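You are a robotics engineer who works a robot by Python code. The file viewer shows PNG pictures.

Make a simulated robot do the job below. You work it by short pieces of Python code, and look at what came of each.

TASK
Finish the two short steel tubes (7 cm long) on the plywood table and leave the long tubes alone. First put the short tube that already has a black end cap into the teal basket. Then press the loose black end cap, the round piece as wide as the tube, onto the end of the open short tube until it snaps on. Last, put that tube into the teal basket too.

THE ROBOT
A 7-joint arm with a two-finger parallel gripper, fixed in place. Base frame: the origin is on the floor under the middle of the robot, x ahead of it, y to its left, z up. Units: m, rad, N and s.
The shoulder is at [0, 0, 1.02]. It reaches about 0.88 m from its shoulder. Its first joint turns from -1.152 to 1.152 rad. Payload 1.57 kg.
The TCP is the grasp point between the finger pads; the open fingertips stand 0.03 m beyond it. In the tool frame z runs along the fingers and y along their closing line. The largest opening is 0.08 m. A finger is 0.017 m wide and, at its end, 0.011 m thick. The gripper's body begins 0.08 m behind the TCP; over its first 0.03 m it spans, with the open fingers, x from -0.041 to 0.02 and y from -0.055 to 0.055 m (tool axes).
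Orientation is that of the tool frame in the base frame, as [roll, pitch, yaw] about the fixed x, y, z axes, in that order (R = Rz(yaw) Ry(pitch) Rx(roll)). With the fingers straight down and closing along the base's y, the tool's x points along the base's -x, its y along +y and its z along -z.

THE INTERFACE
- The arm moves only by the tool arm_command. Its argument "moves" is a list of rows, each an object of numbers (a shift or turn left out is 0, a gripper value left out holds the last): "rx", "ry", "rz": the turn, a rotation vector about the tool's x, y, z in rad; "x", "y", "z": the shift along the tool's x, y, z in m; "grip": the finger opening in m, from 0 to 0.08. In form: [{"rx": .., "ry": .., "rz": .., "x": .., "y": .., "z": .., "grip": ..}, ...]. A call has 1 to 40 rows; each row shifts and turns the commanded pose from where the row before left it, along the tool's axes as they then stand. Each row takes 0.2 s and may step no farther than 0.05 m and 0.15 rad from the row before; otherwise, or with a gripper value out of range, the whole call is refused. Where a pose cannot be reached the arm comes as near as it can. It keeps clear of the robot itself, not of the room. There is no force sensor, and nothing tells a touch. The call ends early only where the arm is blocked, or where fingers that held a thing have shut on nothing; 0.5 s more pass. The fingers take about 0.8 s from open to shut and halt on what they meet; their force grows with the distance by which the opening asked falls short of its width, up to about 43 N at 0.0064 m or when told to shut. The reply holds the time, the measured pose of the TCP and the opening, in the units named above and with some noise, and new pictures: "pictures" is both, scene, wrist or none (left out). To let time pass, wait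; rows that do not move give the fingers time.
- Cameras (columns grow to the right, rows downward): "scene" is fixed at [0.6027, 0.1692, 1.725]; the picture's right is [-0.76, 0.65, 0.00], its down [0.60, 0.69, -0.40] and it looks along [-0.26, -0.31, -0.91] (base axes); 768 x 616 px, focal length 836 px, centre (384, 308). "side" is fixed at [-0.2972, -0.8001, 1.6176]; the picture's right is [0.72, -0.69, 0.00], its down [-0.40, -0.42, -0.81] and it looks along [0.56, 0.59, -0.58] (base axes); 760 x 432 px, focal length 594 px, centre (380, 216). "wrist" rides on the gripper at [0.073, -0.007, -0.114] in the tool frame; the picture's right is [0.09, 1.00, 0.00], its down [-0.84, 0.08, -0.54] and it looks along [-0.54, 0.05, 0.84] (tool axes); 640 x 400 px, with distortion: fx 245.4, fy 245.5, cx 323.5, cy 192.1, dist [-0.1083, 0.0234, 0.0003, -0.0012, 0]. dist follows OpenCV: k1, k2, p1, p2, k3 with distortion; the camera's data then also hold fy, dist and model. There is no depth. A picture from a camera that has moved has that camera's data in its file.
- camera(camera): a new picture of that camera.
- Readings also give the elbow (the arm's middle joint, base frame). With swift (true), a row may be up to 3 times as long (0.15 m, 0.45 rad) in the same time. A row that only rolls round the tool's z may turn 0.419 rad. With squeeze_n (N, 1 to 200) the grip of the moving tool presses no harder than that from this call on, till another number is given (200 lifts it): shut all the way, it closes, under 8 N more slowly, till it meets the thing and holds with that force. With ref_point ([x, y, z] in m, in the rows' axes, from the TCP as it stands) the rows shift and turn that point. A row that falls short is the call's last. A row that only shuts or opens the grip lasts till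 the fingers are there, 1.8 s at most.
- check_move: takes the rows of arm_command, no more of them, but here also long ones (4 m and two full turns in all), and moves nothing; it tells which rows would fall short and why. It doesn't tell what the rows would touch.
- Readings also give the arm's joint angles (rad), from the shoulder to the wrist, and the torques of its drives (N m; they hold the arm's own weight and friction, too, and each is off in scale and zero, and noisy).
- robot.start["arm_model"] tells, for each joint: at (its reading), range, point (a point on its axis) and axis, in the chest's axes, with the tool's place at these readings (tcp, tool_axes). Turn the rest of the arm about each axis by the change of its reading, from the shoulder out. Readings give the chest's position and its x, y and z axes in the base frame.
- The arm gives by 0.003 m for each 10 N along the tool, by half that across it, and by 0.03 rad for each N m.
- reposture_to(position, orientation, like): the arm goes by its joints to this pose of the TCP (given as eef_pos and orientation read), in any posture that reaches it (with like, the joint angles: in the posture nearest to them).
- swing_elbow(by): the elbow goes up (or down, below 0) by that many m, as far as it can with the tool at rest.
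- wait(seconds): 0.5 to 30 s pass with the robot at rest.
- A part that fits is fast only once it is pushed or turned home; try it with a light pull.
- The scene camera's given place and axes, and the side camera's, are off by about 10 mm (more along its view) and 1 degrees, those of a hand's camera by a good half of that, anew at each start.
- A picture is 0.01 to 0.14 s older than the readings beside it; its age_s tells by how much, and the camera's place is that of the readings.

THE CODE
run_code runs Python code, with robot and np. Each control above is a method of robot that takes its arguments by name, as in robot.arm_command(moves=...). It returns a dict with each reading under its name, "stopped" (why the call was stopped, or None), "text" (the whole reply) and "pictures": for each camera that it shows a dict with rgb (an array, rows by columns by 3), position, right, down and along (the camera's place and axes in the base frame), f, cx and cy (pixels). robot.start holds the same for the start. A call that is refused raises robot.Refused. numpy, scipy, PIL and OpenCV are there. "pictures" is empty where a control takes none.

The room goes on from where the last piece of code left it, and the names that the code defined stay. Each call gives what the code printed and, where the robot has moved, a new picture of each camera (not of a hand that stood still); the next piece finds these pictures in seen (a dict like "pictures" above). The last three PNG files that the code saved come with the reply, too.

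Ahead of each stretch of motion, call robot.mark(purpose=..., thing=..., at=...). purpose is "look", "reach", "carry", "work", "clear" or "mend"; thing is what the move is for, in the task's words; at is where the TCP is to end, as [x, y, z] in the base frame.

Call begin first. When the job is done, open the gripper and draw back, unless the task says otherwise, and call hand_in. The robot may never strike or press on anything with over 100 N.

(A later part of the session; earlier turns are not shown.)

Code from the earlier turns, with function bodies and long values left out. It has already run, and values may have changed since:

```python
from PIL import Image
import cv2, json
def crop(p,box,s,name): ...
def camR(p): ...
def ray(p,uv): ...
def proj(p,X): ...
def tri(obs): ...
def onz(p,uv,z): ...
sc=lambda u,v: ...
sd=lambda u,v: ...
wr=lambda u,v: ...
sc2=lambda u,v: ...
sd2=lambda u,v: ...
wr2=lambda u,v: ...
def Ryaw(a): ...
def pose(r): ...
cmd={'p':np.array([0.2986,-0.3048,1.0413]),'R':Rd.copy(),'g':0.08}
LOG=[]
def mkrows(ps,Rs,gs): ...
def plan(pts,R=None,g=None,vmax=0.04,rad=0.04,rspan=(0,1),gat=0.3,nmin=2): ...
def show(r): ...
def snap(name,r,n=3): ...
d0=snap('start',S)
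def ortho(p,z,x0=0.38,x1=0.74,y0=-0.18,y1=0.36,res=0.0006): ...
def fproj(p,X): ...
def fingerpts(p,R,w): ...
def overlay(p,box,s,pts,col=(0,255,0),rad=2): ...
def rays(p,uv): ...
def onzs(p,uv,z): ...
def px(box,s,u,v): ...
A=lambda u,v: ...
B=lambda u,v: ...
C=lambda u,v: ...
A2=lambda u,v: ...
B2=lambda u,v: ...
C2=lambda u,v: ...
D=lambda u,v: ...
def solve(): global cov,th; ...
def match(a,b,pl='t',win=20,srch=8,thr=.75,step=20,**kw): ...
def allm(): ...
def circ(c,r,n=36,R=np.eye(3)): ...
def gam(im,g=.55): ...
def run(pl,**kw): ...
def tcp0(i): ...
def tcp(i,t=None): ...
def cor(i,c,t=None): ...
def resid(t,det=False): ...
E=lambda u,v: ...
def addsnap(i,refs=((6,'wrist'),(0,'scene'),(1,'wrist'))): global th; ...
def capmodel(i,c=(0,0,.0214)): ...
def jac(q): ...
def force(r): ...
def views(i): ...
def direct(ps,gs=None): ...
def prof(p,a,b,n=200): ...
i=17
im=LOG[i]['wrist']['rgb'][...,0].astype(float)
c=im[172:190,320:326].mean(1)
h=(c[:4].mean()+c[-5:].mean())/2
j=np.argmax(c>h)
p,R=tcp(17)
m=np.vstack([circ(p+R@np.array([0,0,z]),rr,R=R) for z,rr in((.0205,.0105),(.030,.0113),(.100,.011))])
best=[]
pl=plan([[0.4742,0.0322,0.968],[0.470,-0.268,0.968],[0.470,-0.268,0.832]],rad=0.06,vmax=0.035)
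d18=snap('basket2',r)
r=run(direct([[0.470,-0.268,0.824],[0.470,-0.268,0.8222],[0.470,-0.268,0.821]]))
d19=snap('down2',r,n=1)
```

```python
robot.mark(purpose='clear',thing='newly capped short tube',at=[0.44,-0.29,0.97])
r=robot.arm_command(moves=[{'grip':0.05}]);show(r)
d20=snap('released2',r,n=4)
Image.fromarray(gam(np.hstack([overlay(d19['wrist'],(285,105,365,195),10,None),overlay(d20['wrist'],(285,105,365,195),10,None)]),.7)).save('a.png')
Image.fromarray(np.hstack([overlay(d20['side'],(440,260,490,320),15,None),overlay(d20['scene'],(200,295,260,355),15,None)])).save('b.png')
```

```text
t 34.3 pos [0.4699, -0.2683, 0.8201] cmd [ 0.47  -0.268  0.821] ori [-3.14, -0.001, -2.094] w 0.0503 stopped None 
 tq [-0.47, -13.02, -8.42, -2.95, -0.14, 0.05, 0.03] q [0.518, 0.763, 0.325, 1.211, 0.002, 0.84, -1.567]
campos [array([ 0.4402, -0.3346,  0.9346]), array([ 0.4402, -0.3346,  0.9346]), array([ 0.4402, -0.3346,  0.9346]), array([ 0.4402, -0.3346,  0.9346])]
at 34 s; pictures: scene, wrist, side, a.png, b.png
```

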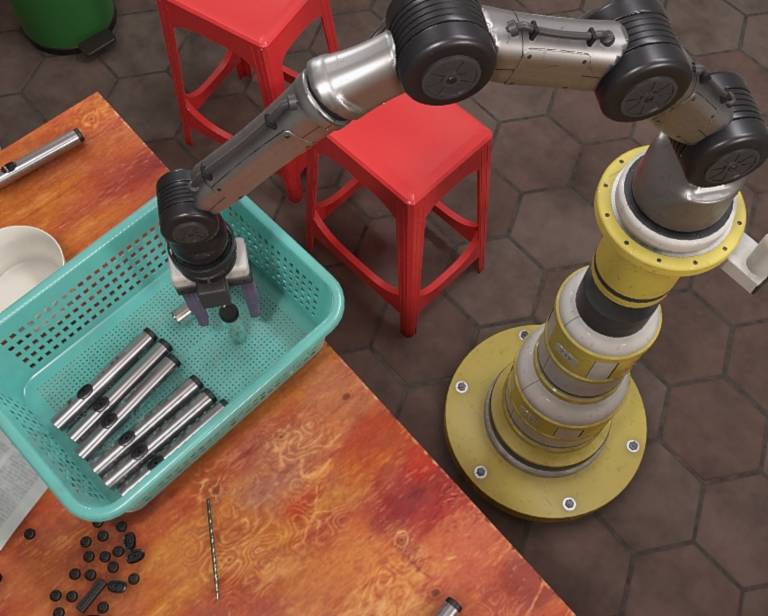

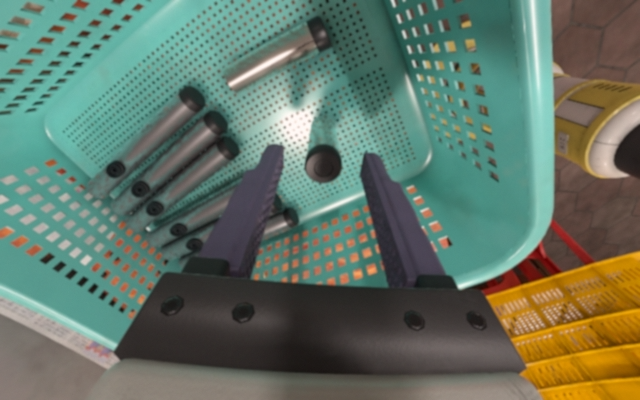

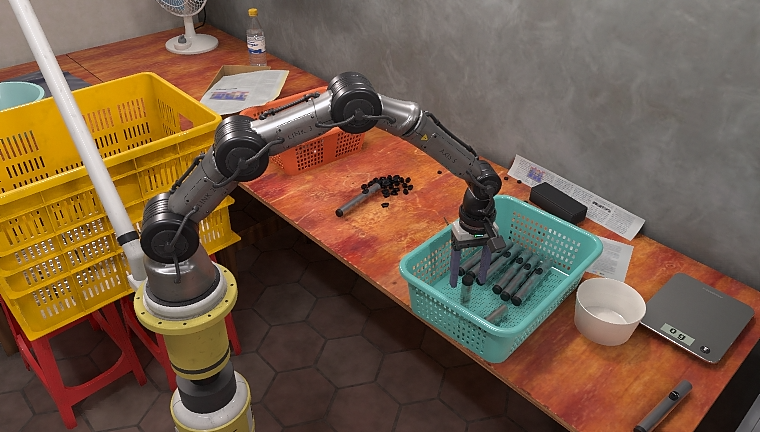

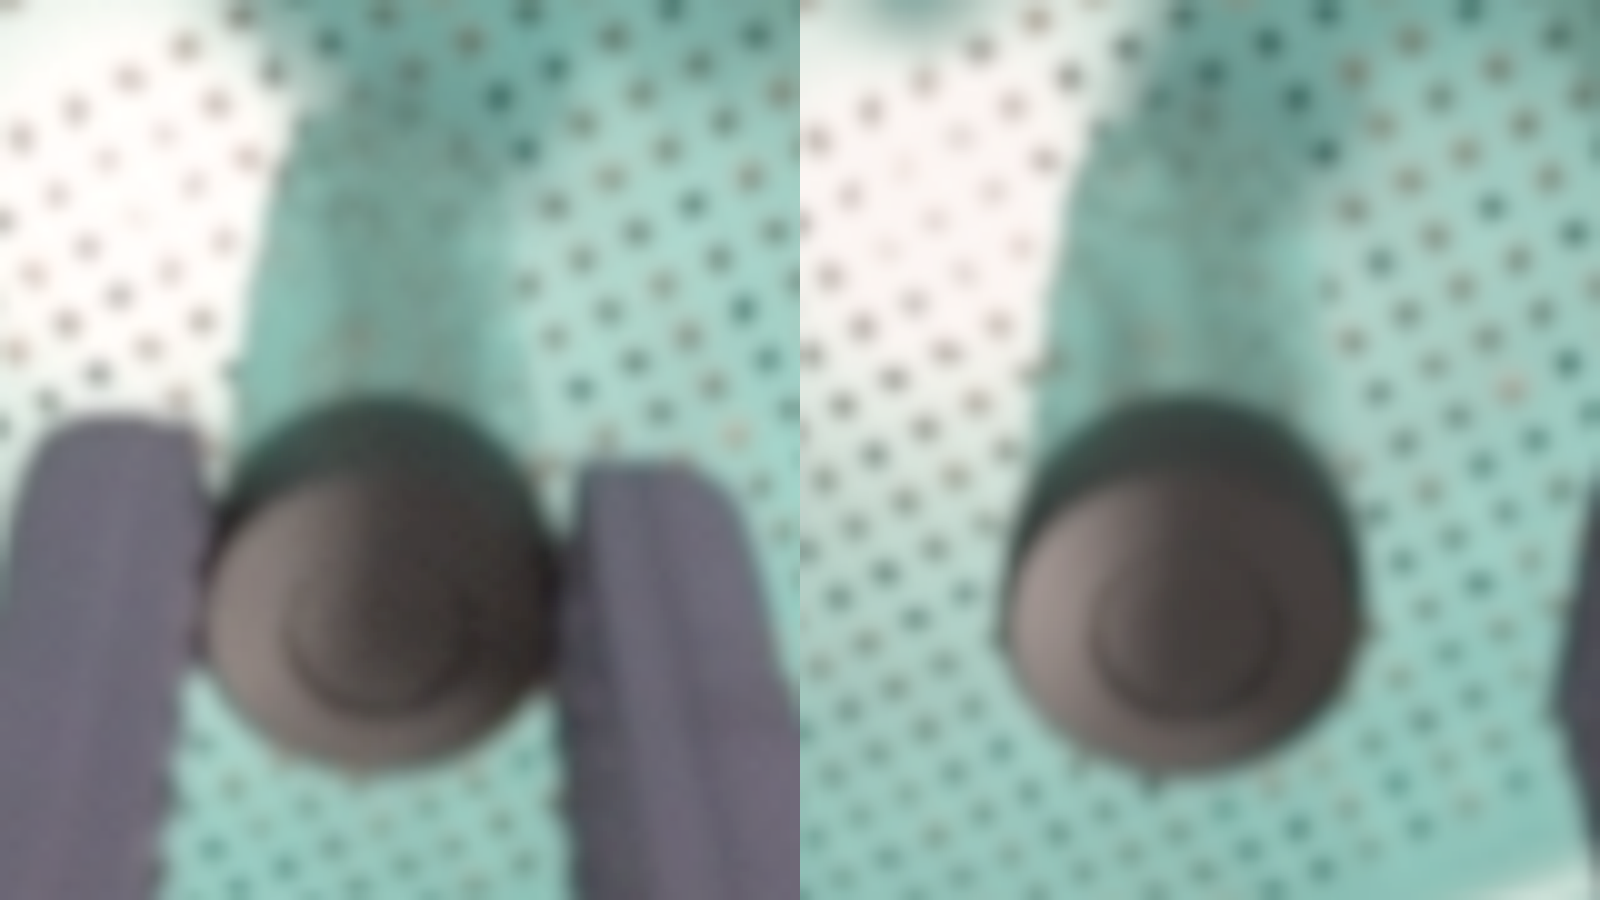

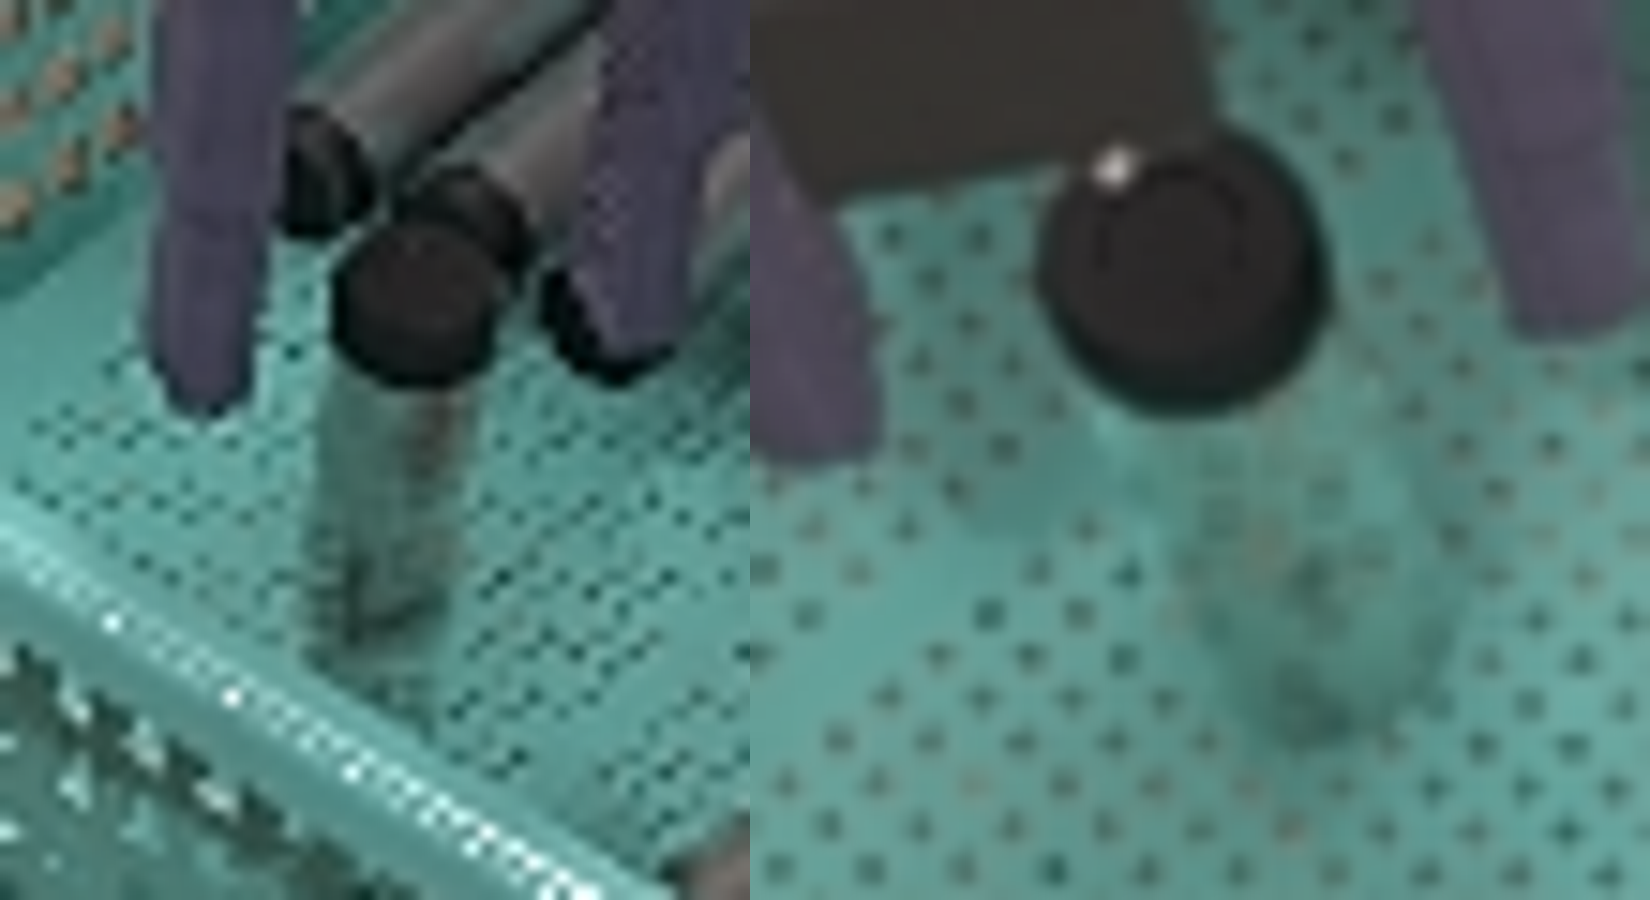

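```python
robot.mark(purpose='work',thing='light pull on the black end cap of the short tube',at=[0.470,-0.268,0.84])
r=run(direct([[0.470,-0.268,0.826],[0.470,-0.268,0.826]],[0.034,0.0]),squeeze_n=20)
d21=snap('regrip',r,n=2);print(jac(r['joint angles'])[1])
if 0.019<r['width']<0.026:
    r=run(direct([[0.470,-0.268,0.831],[0.470,-0.268,0.837],[0.470,-0.268,0.841]]))
d22=snap('pull2',r,n=3);print(jac(r['joint angles'])[1])
Image.fromarray(gam(np.hstack([overlay(d21['wrist'],(285,105,365,195),10,None),overlay(d22['wrist'],(285,105,365,195),10,None)]),.7)).save('a.png')
Image.fromarray(np.hstack([overlay(d21['side'],(440,255,490,315),15,None),overlay(d22['side'],(440,255,490,315),15,None)])).save('b.png')
```

```text
t 36.5 pos [0.4692, -0.2679, 0.8258] cmd [ 0.47  -0.268  0.826] ori [-3.14, -0.001, -2.094] w 0.0226 stopped None 
 tq [-0.39, -12.87, -8.38, -2.83, -0.08, 0.08, -0.03] q [0.518, 0.757, 0.321, 1.213, 0.0, 0.848, -1.566]
campos [array([ 0.4402, -0.3351,  0.9402]), array([ 0.4402, -0.3351,  0.9402])]
[ 0.4701 -0.2679  0.8255]
t 37.5 pos [0.4706, -0.2678, 0.8403] cmd [ 0.47  -0.268  0.841] ori [-3.14, -0.001, -2.094] w 0.0226 stopped None 
 tq [-0.25, -12.69, -8.71, -3.24, -0.08, 0.16, -0.01] q [0.518, 0.737, 0.311, 1.215, 0.0, 0.878, -1.567]
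campos [array([ 0.4405, -0.3342,  0.9549]), array([ 0.4405, -0.3342,  0.9549]), array([ 0.4405, -0.3342,  0.9549])]
[ 0.4697 -0.2677  0.84  ]
at 38 s; pictures: scene, wrist, side, a.png, b.png
```

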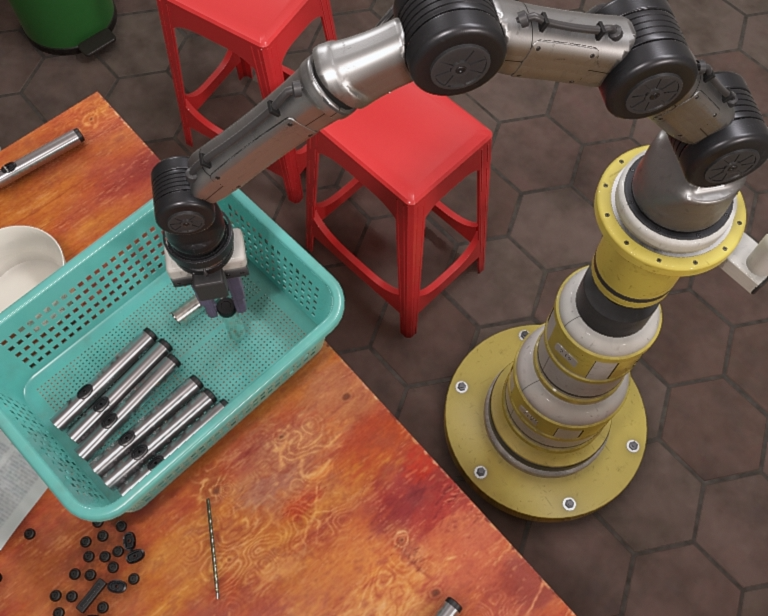

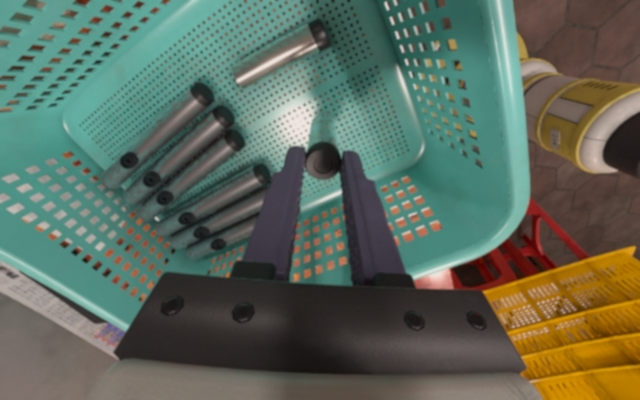

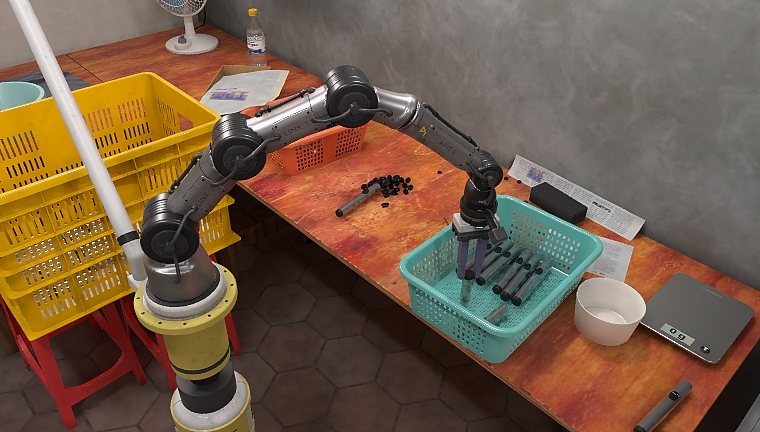

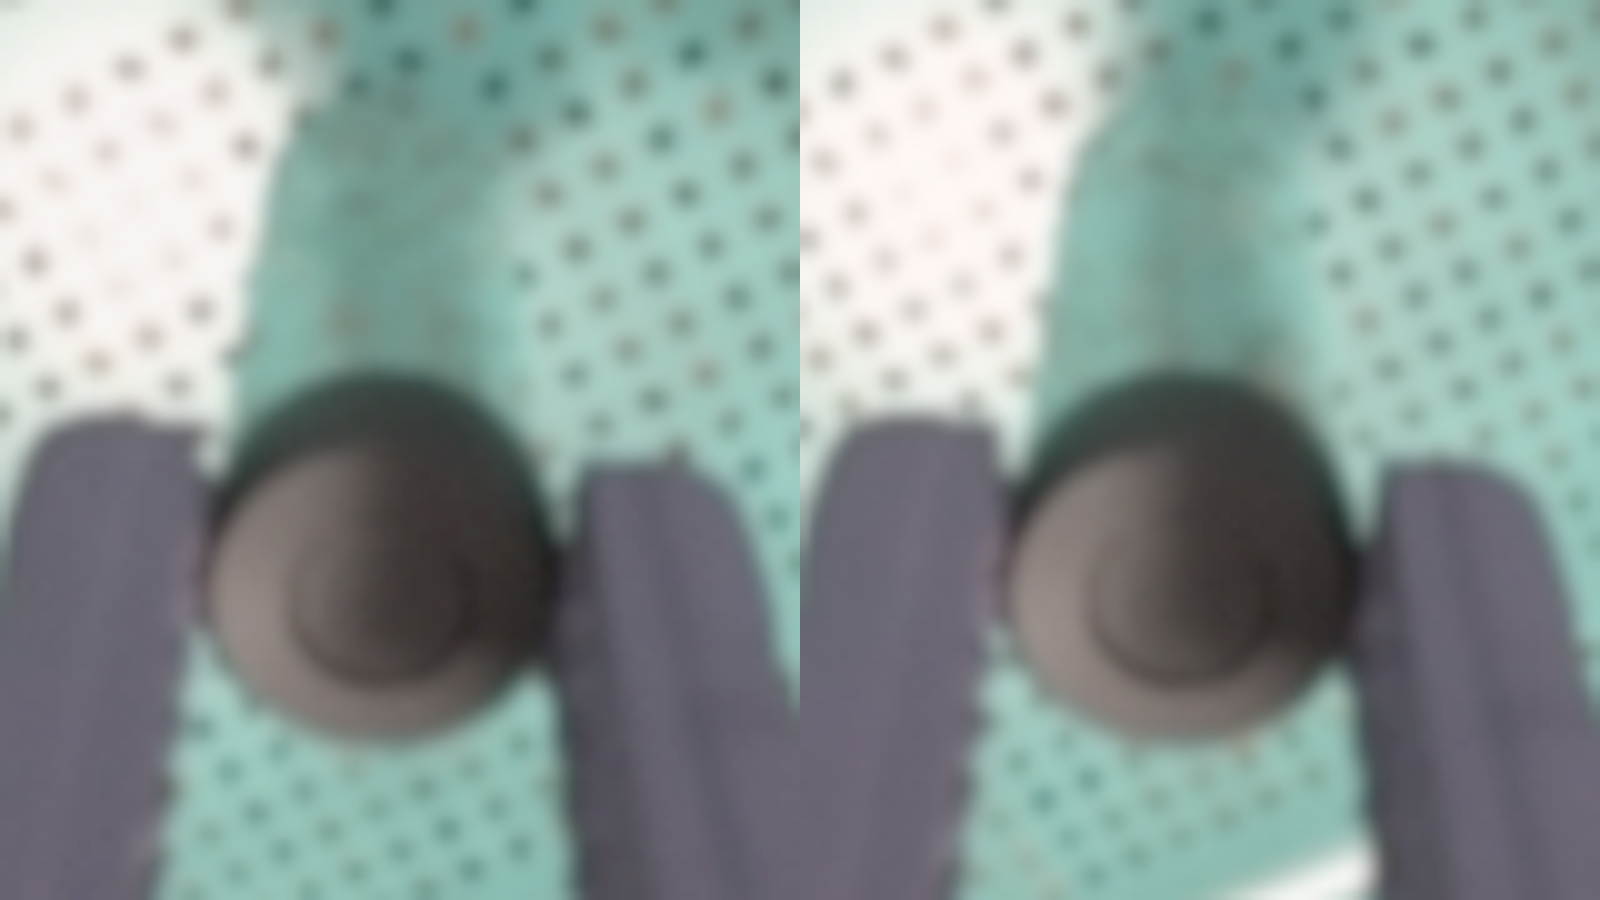

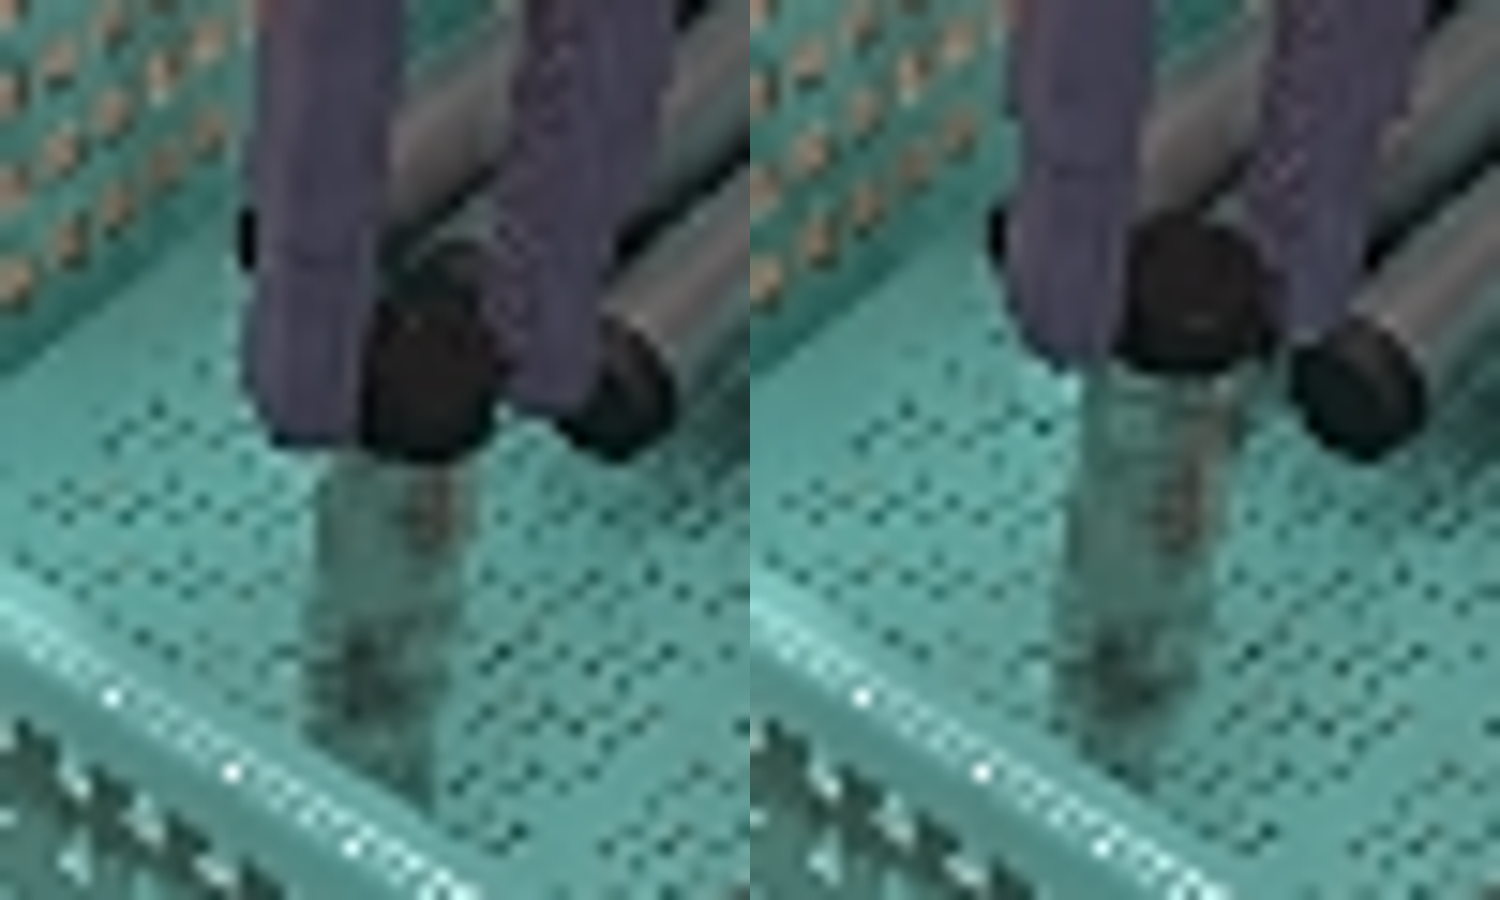

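```python
robot.mark(purpose='carry',thing='newly capped short tube',at=[0.470,-0.268,0.825])
r=run(direct([[0.470,-0.268,0.835],[0.470,-0.268,0.8295],[0.470,-0.268,0.8265],[0.470,-0.268,0.825]]))
force(r)
robot.mark(purpose='clear',thing='newly capped short tube',at=[0.41,-0.28,0.98])
r=robot.arm_command(moves=[{'grip':0.05}]);show(r)
r=run(plan([[0.470,-0.268,0.92],[0.41,-0.28,0.98]],g=0.08,gat=0.4,rad=0.04))
d23=snap('end',r,n=3)
Image.fromarray(np.hstack([overlay(d0['scene'],(0,150,380,616),2,None),overlay(d23['scene'],(0,150,380,616),2,None)])).save('a.png')
Image.fromarray(np.vstack([overlay(d0['side'],(300,165,660,370),3,None),overlay(d23['side'],(300,165,660,370),3,None)])).save('b.png')
Image.fromarray(overlay(d23['wrist'],(200,80,420,240),5,None)).save('c.png')
```

```text
t 38.7 pos [0.47, -0.269, 0.8235] cmd [ 0.47  -0.268  0.825] ori [-3.14, -0.001, -2.094] w 0.0226 stopped None 
 tq [-0.38, -12.32, -8.52, -2.85, -0.11, 0.1, 0.03] q [0.52, 0.757, 0.323, 1.213, 0.0, 0.848, -1.569]
F [-0.9085 -0.0437  1.2429] Fz only 0.6959187261585709 fk [ 0.469  -0.2685  0.8247]
t 39.2 pos [0.4701, -0.269, 0.8235] cmd [ 0.47  -0.268  0.825] ori [-3.14, -0.001, -2.094] w 0.0494 stopped None 
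 tq [-0.12, -12.87, -8.51, -2.73, -0.1, 0.01, 0.01] q [0.52, 0.757, 0.323, 1.211, 0.0, 0.848, -1.569]
t 41.1 pos [0.4077, -0.2804, 0.9825] cmd [ 0.41 -0.28  0.98] ori [-3.138, 0.002, -2.092] w 0.0795 stopped None 
 tq [-0.58, -10.08, -8.24, -3.4, -0.17, 0.15, 0.03] q [0.602, 0.454, 0.246, 1.342, 0.002, 1.094, -1.649]
campos [array([ 0.3785, -0.3465,  1.0962]), array([ 0.3785, -0.3465,  1.0962]), array([ 0.3785, -0.3465,  1.0962])]
at 41 s; pictures: scene, wrist, side, a.png, b.png, c.png
```

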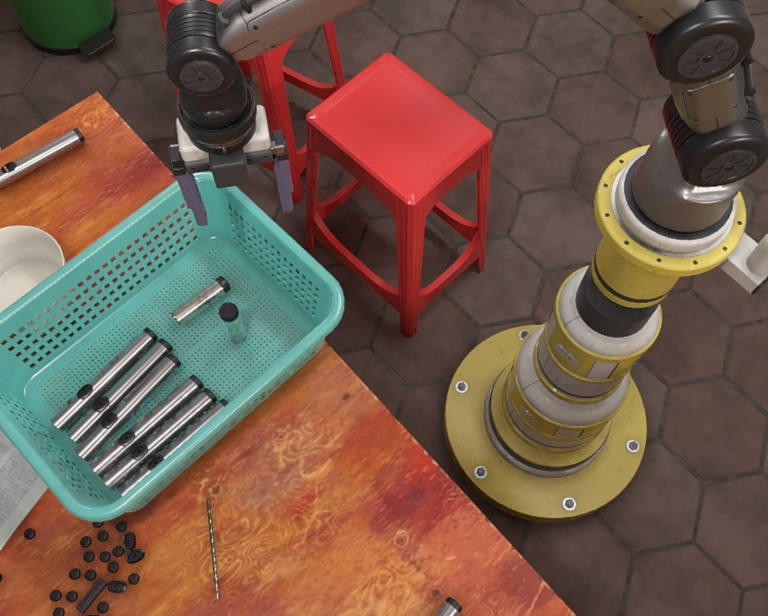

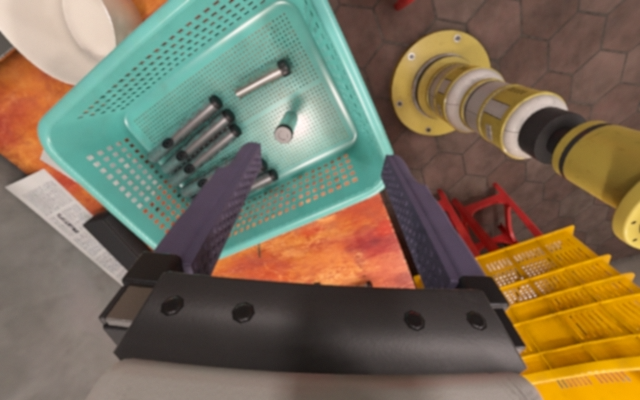

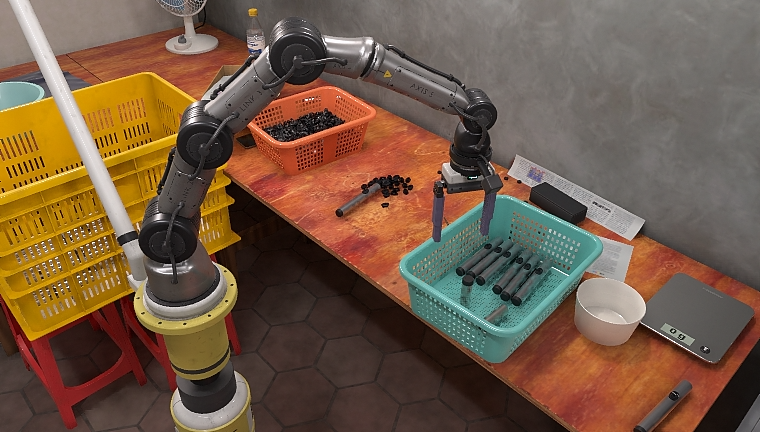

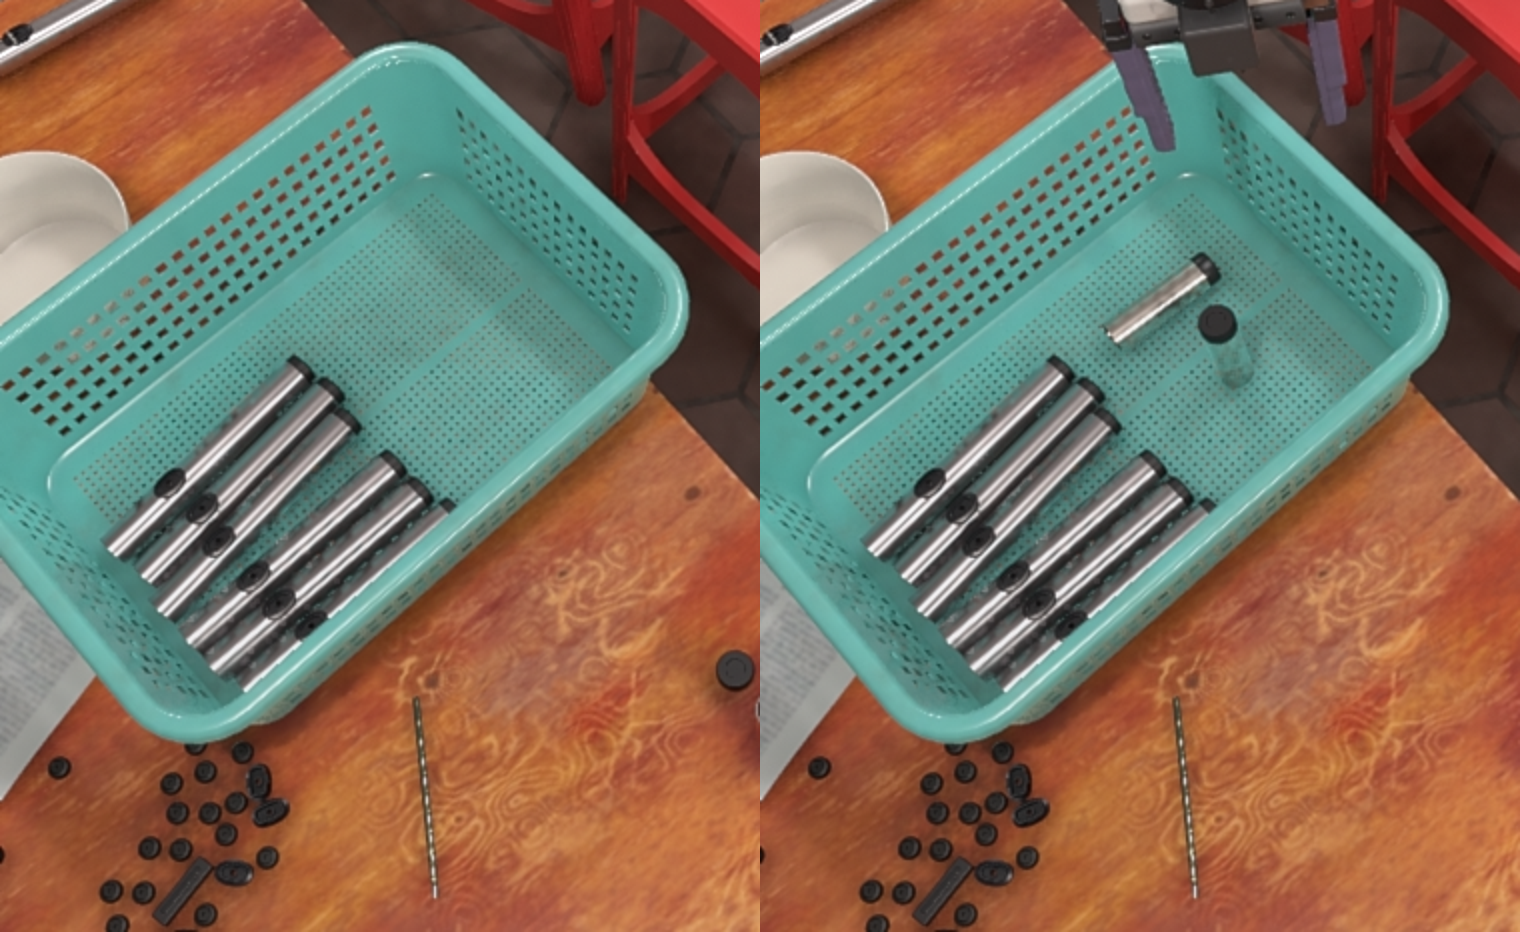

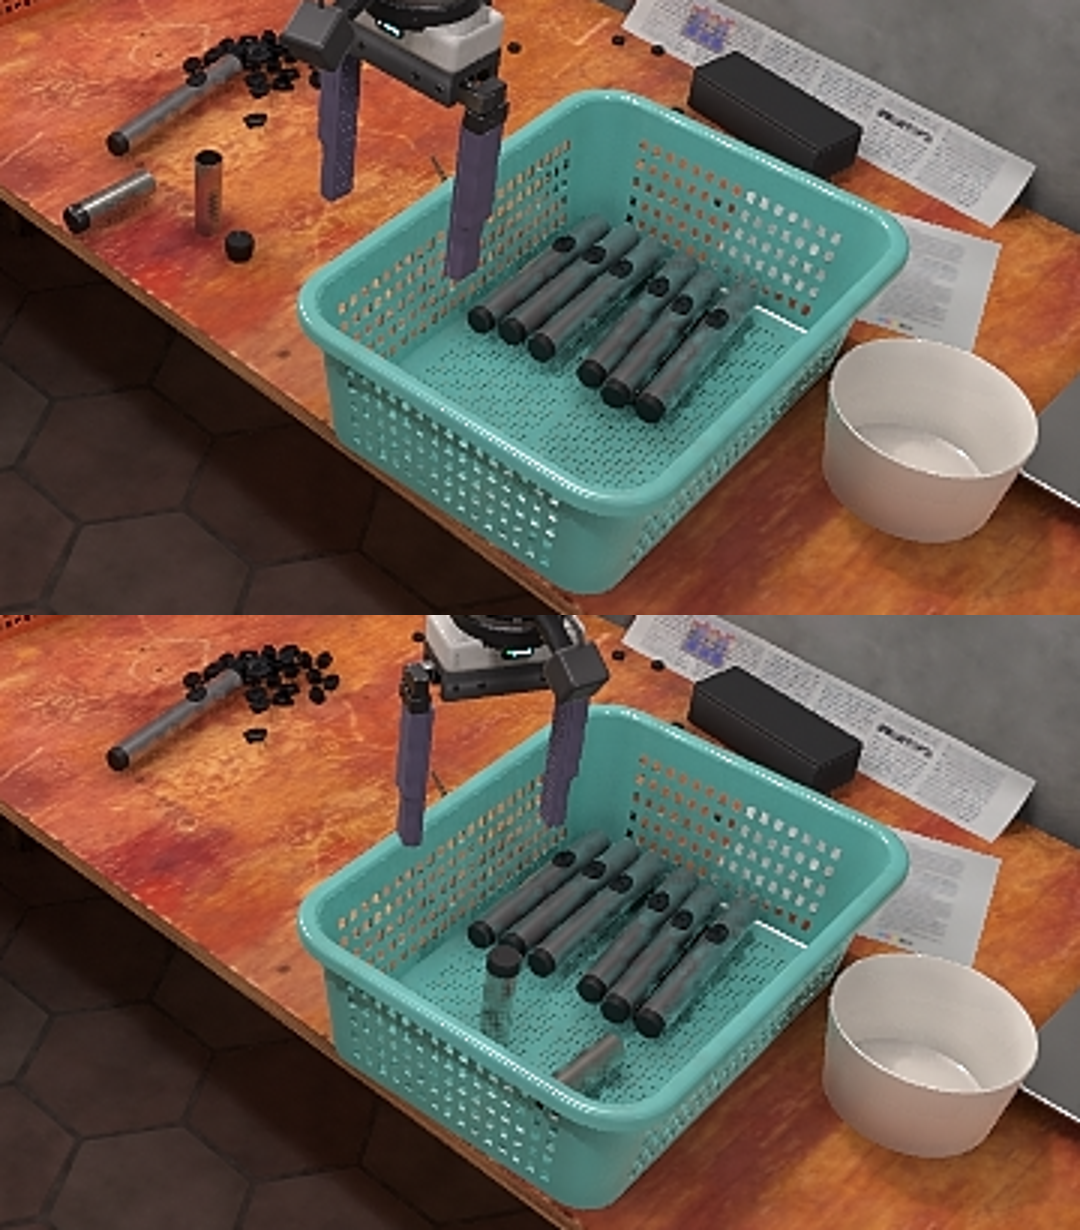

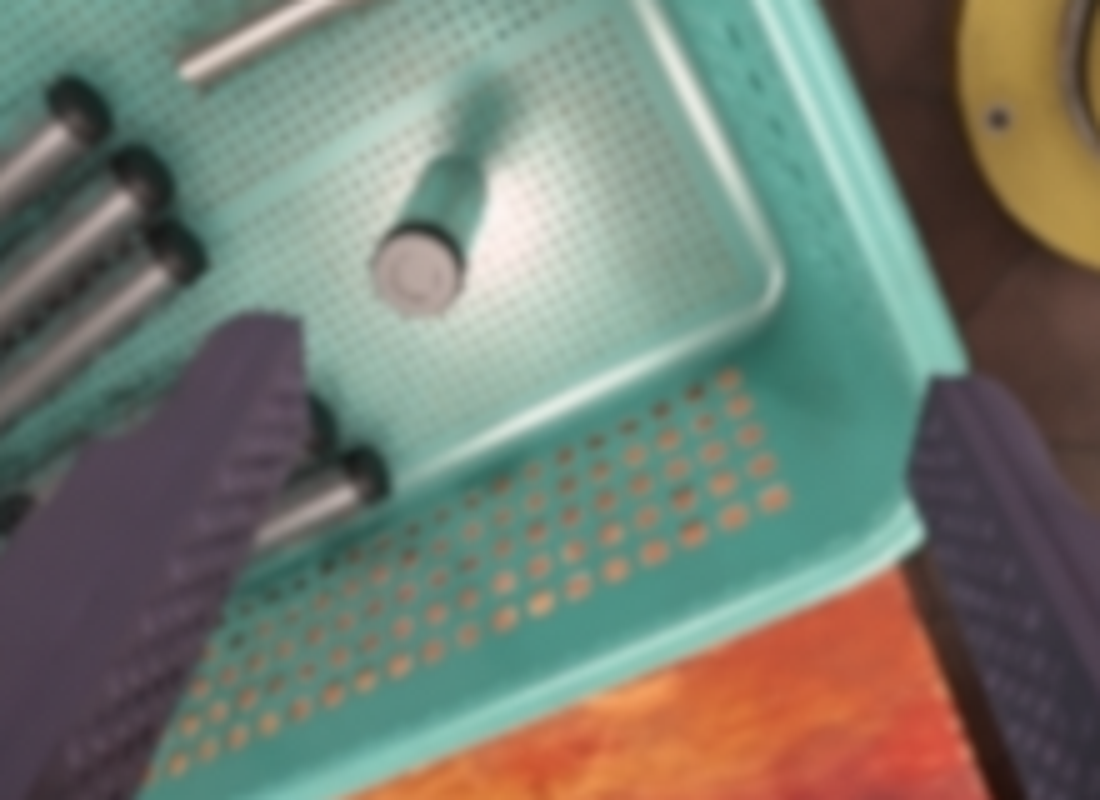

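Request:
hand_in()

```text
Handed in.
```

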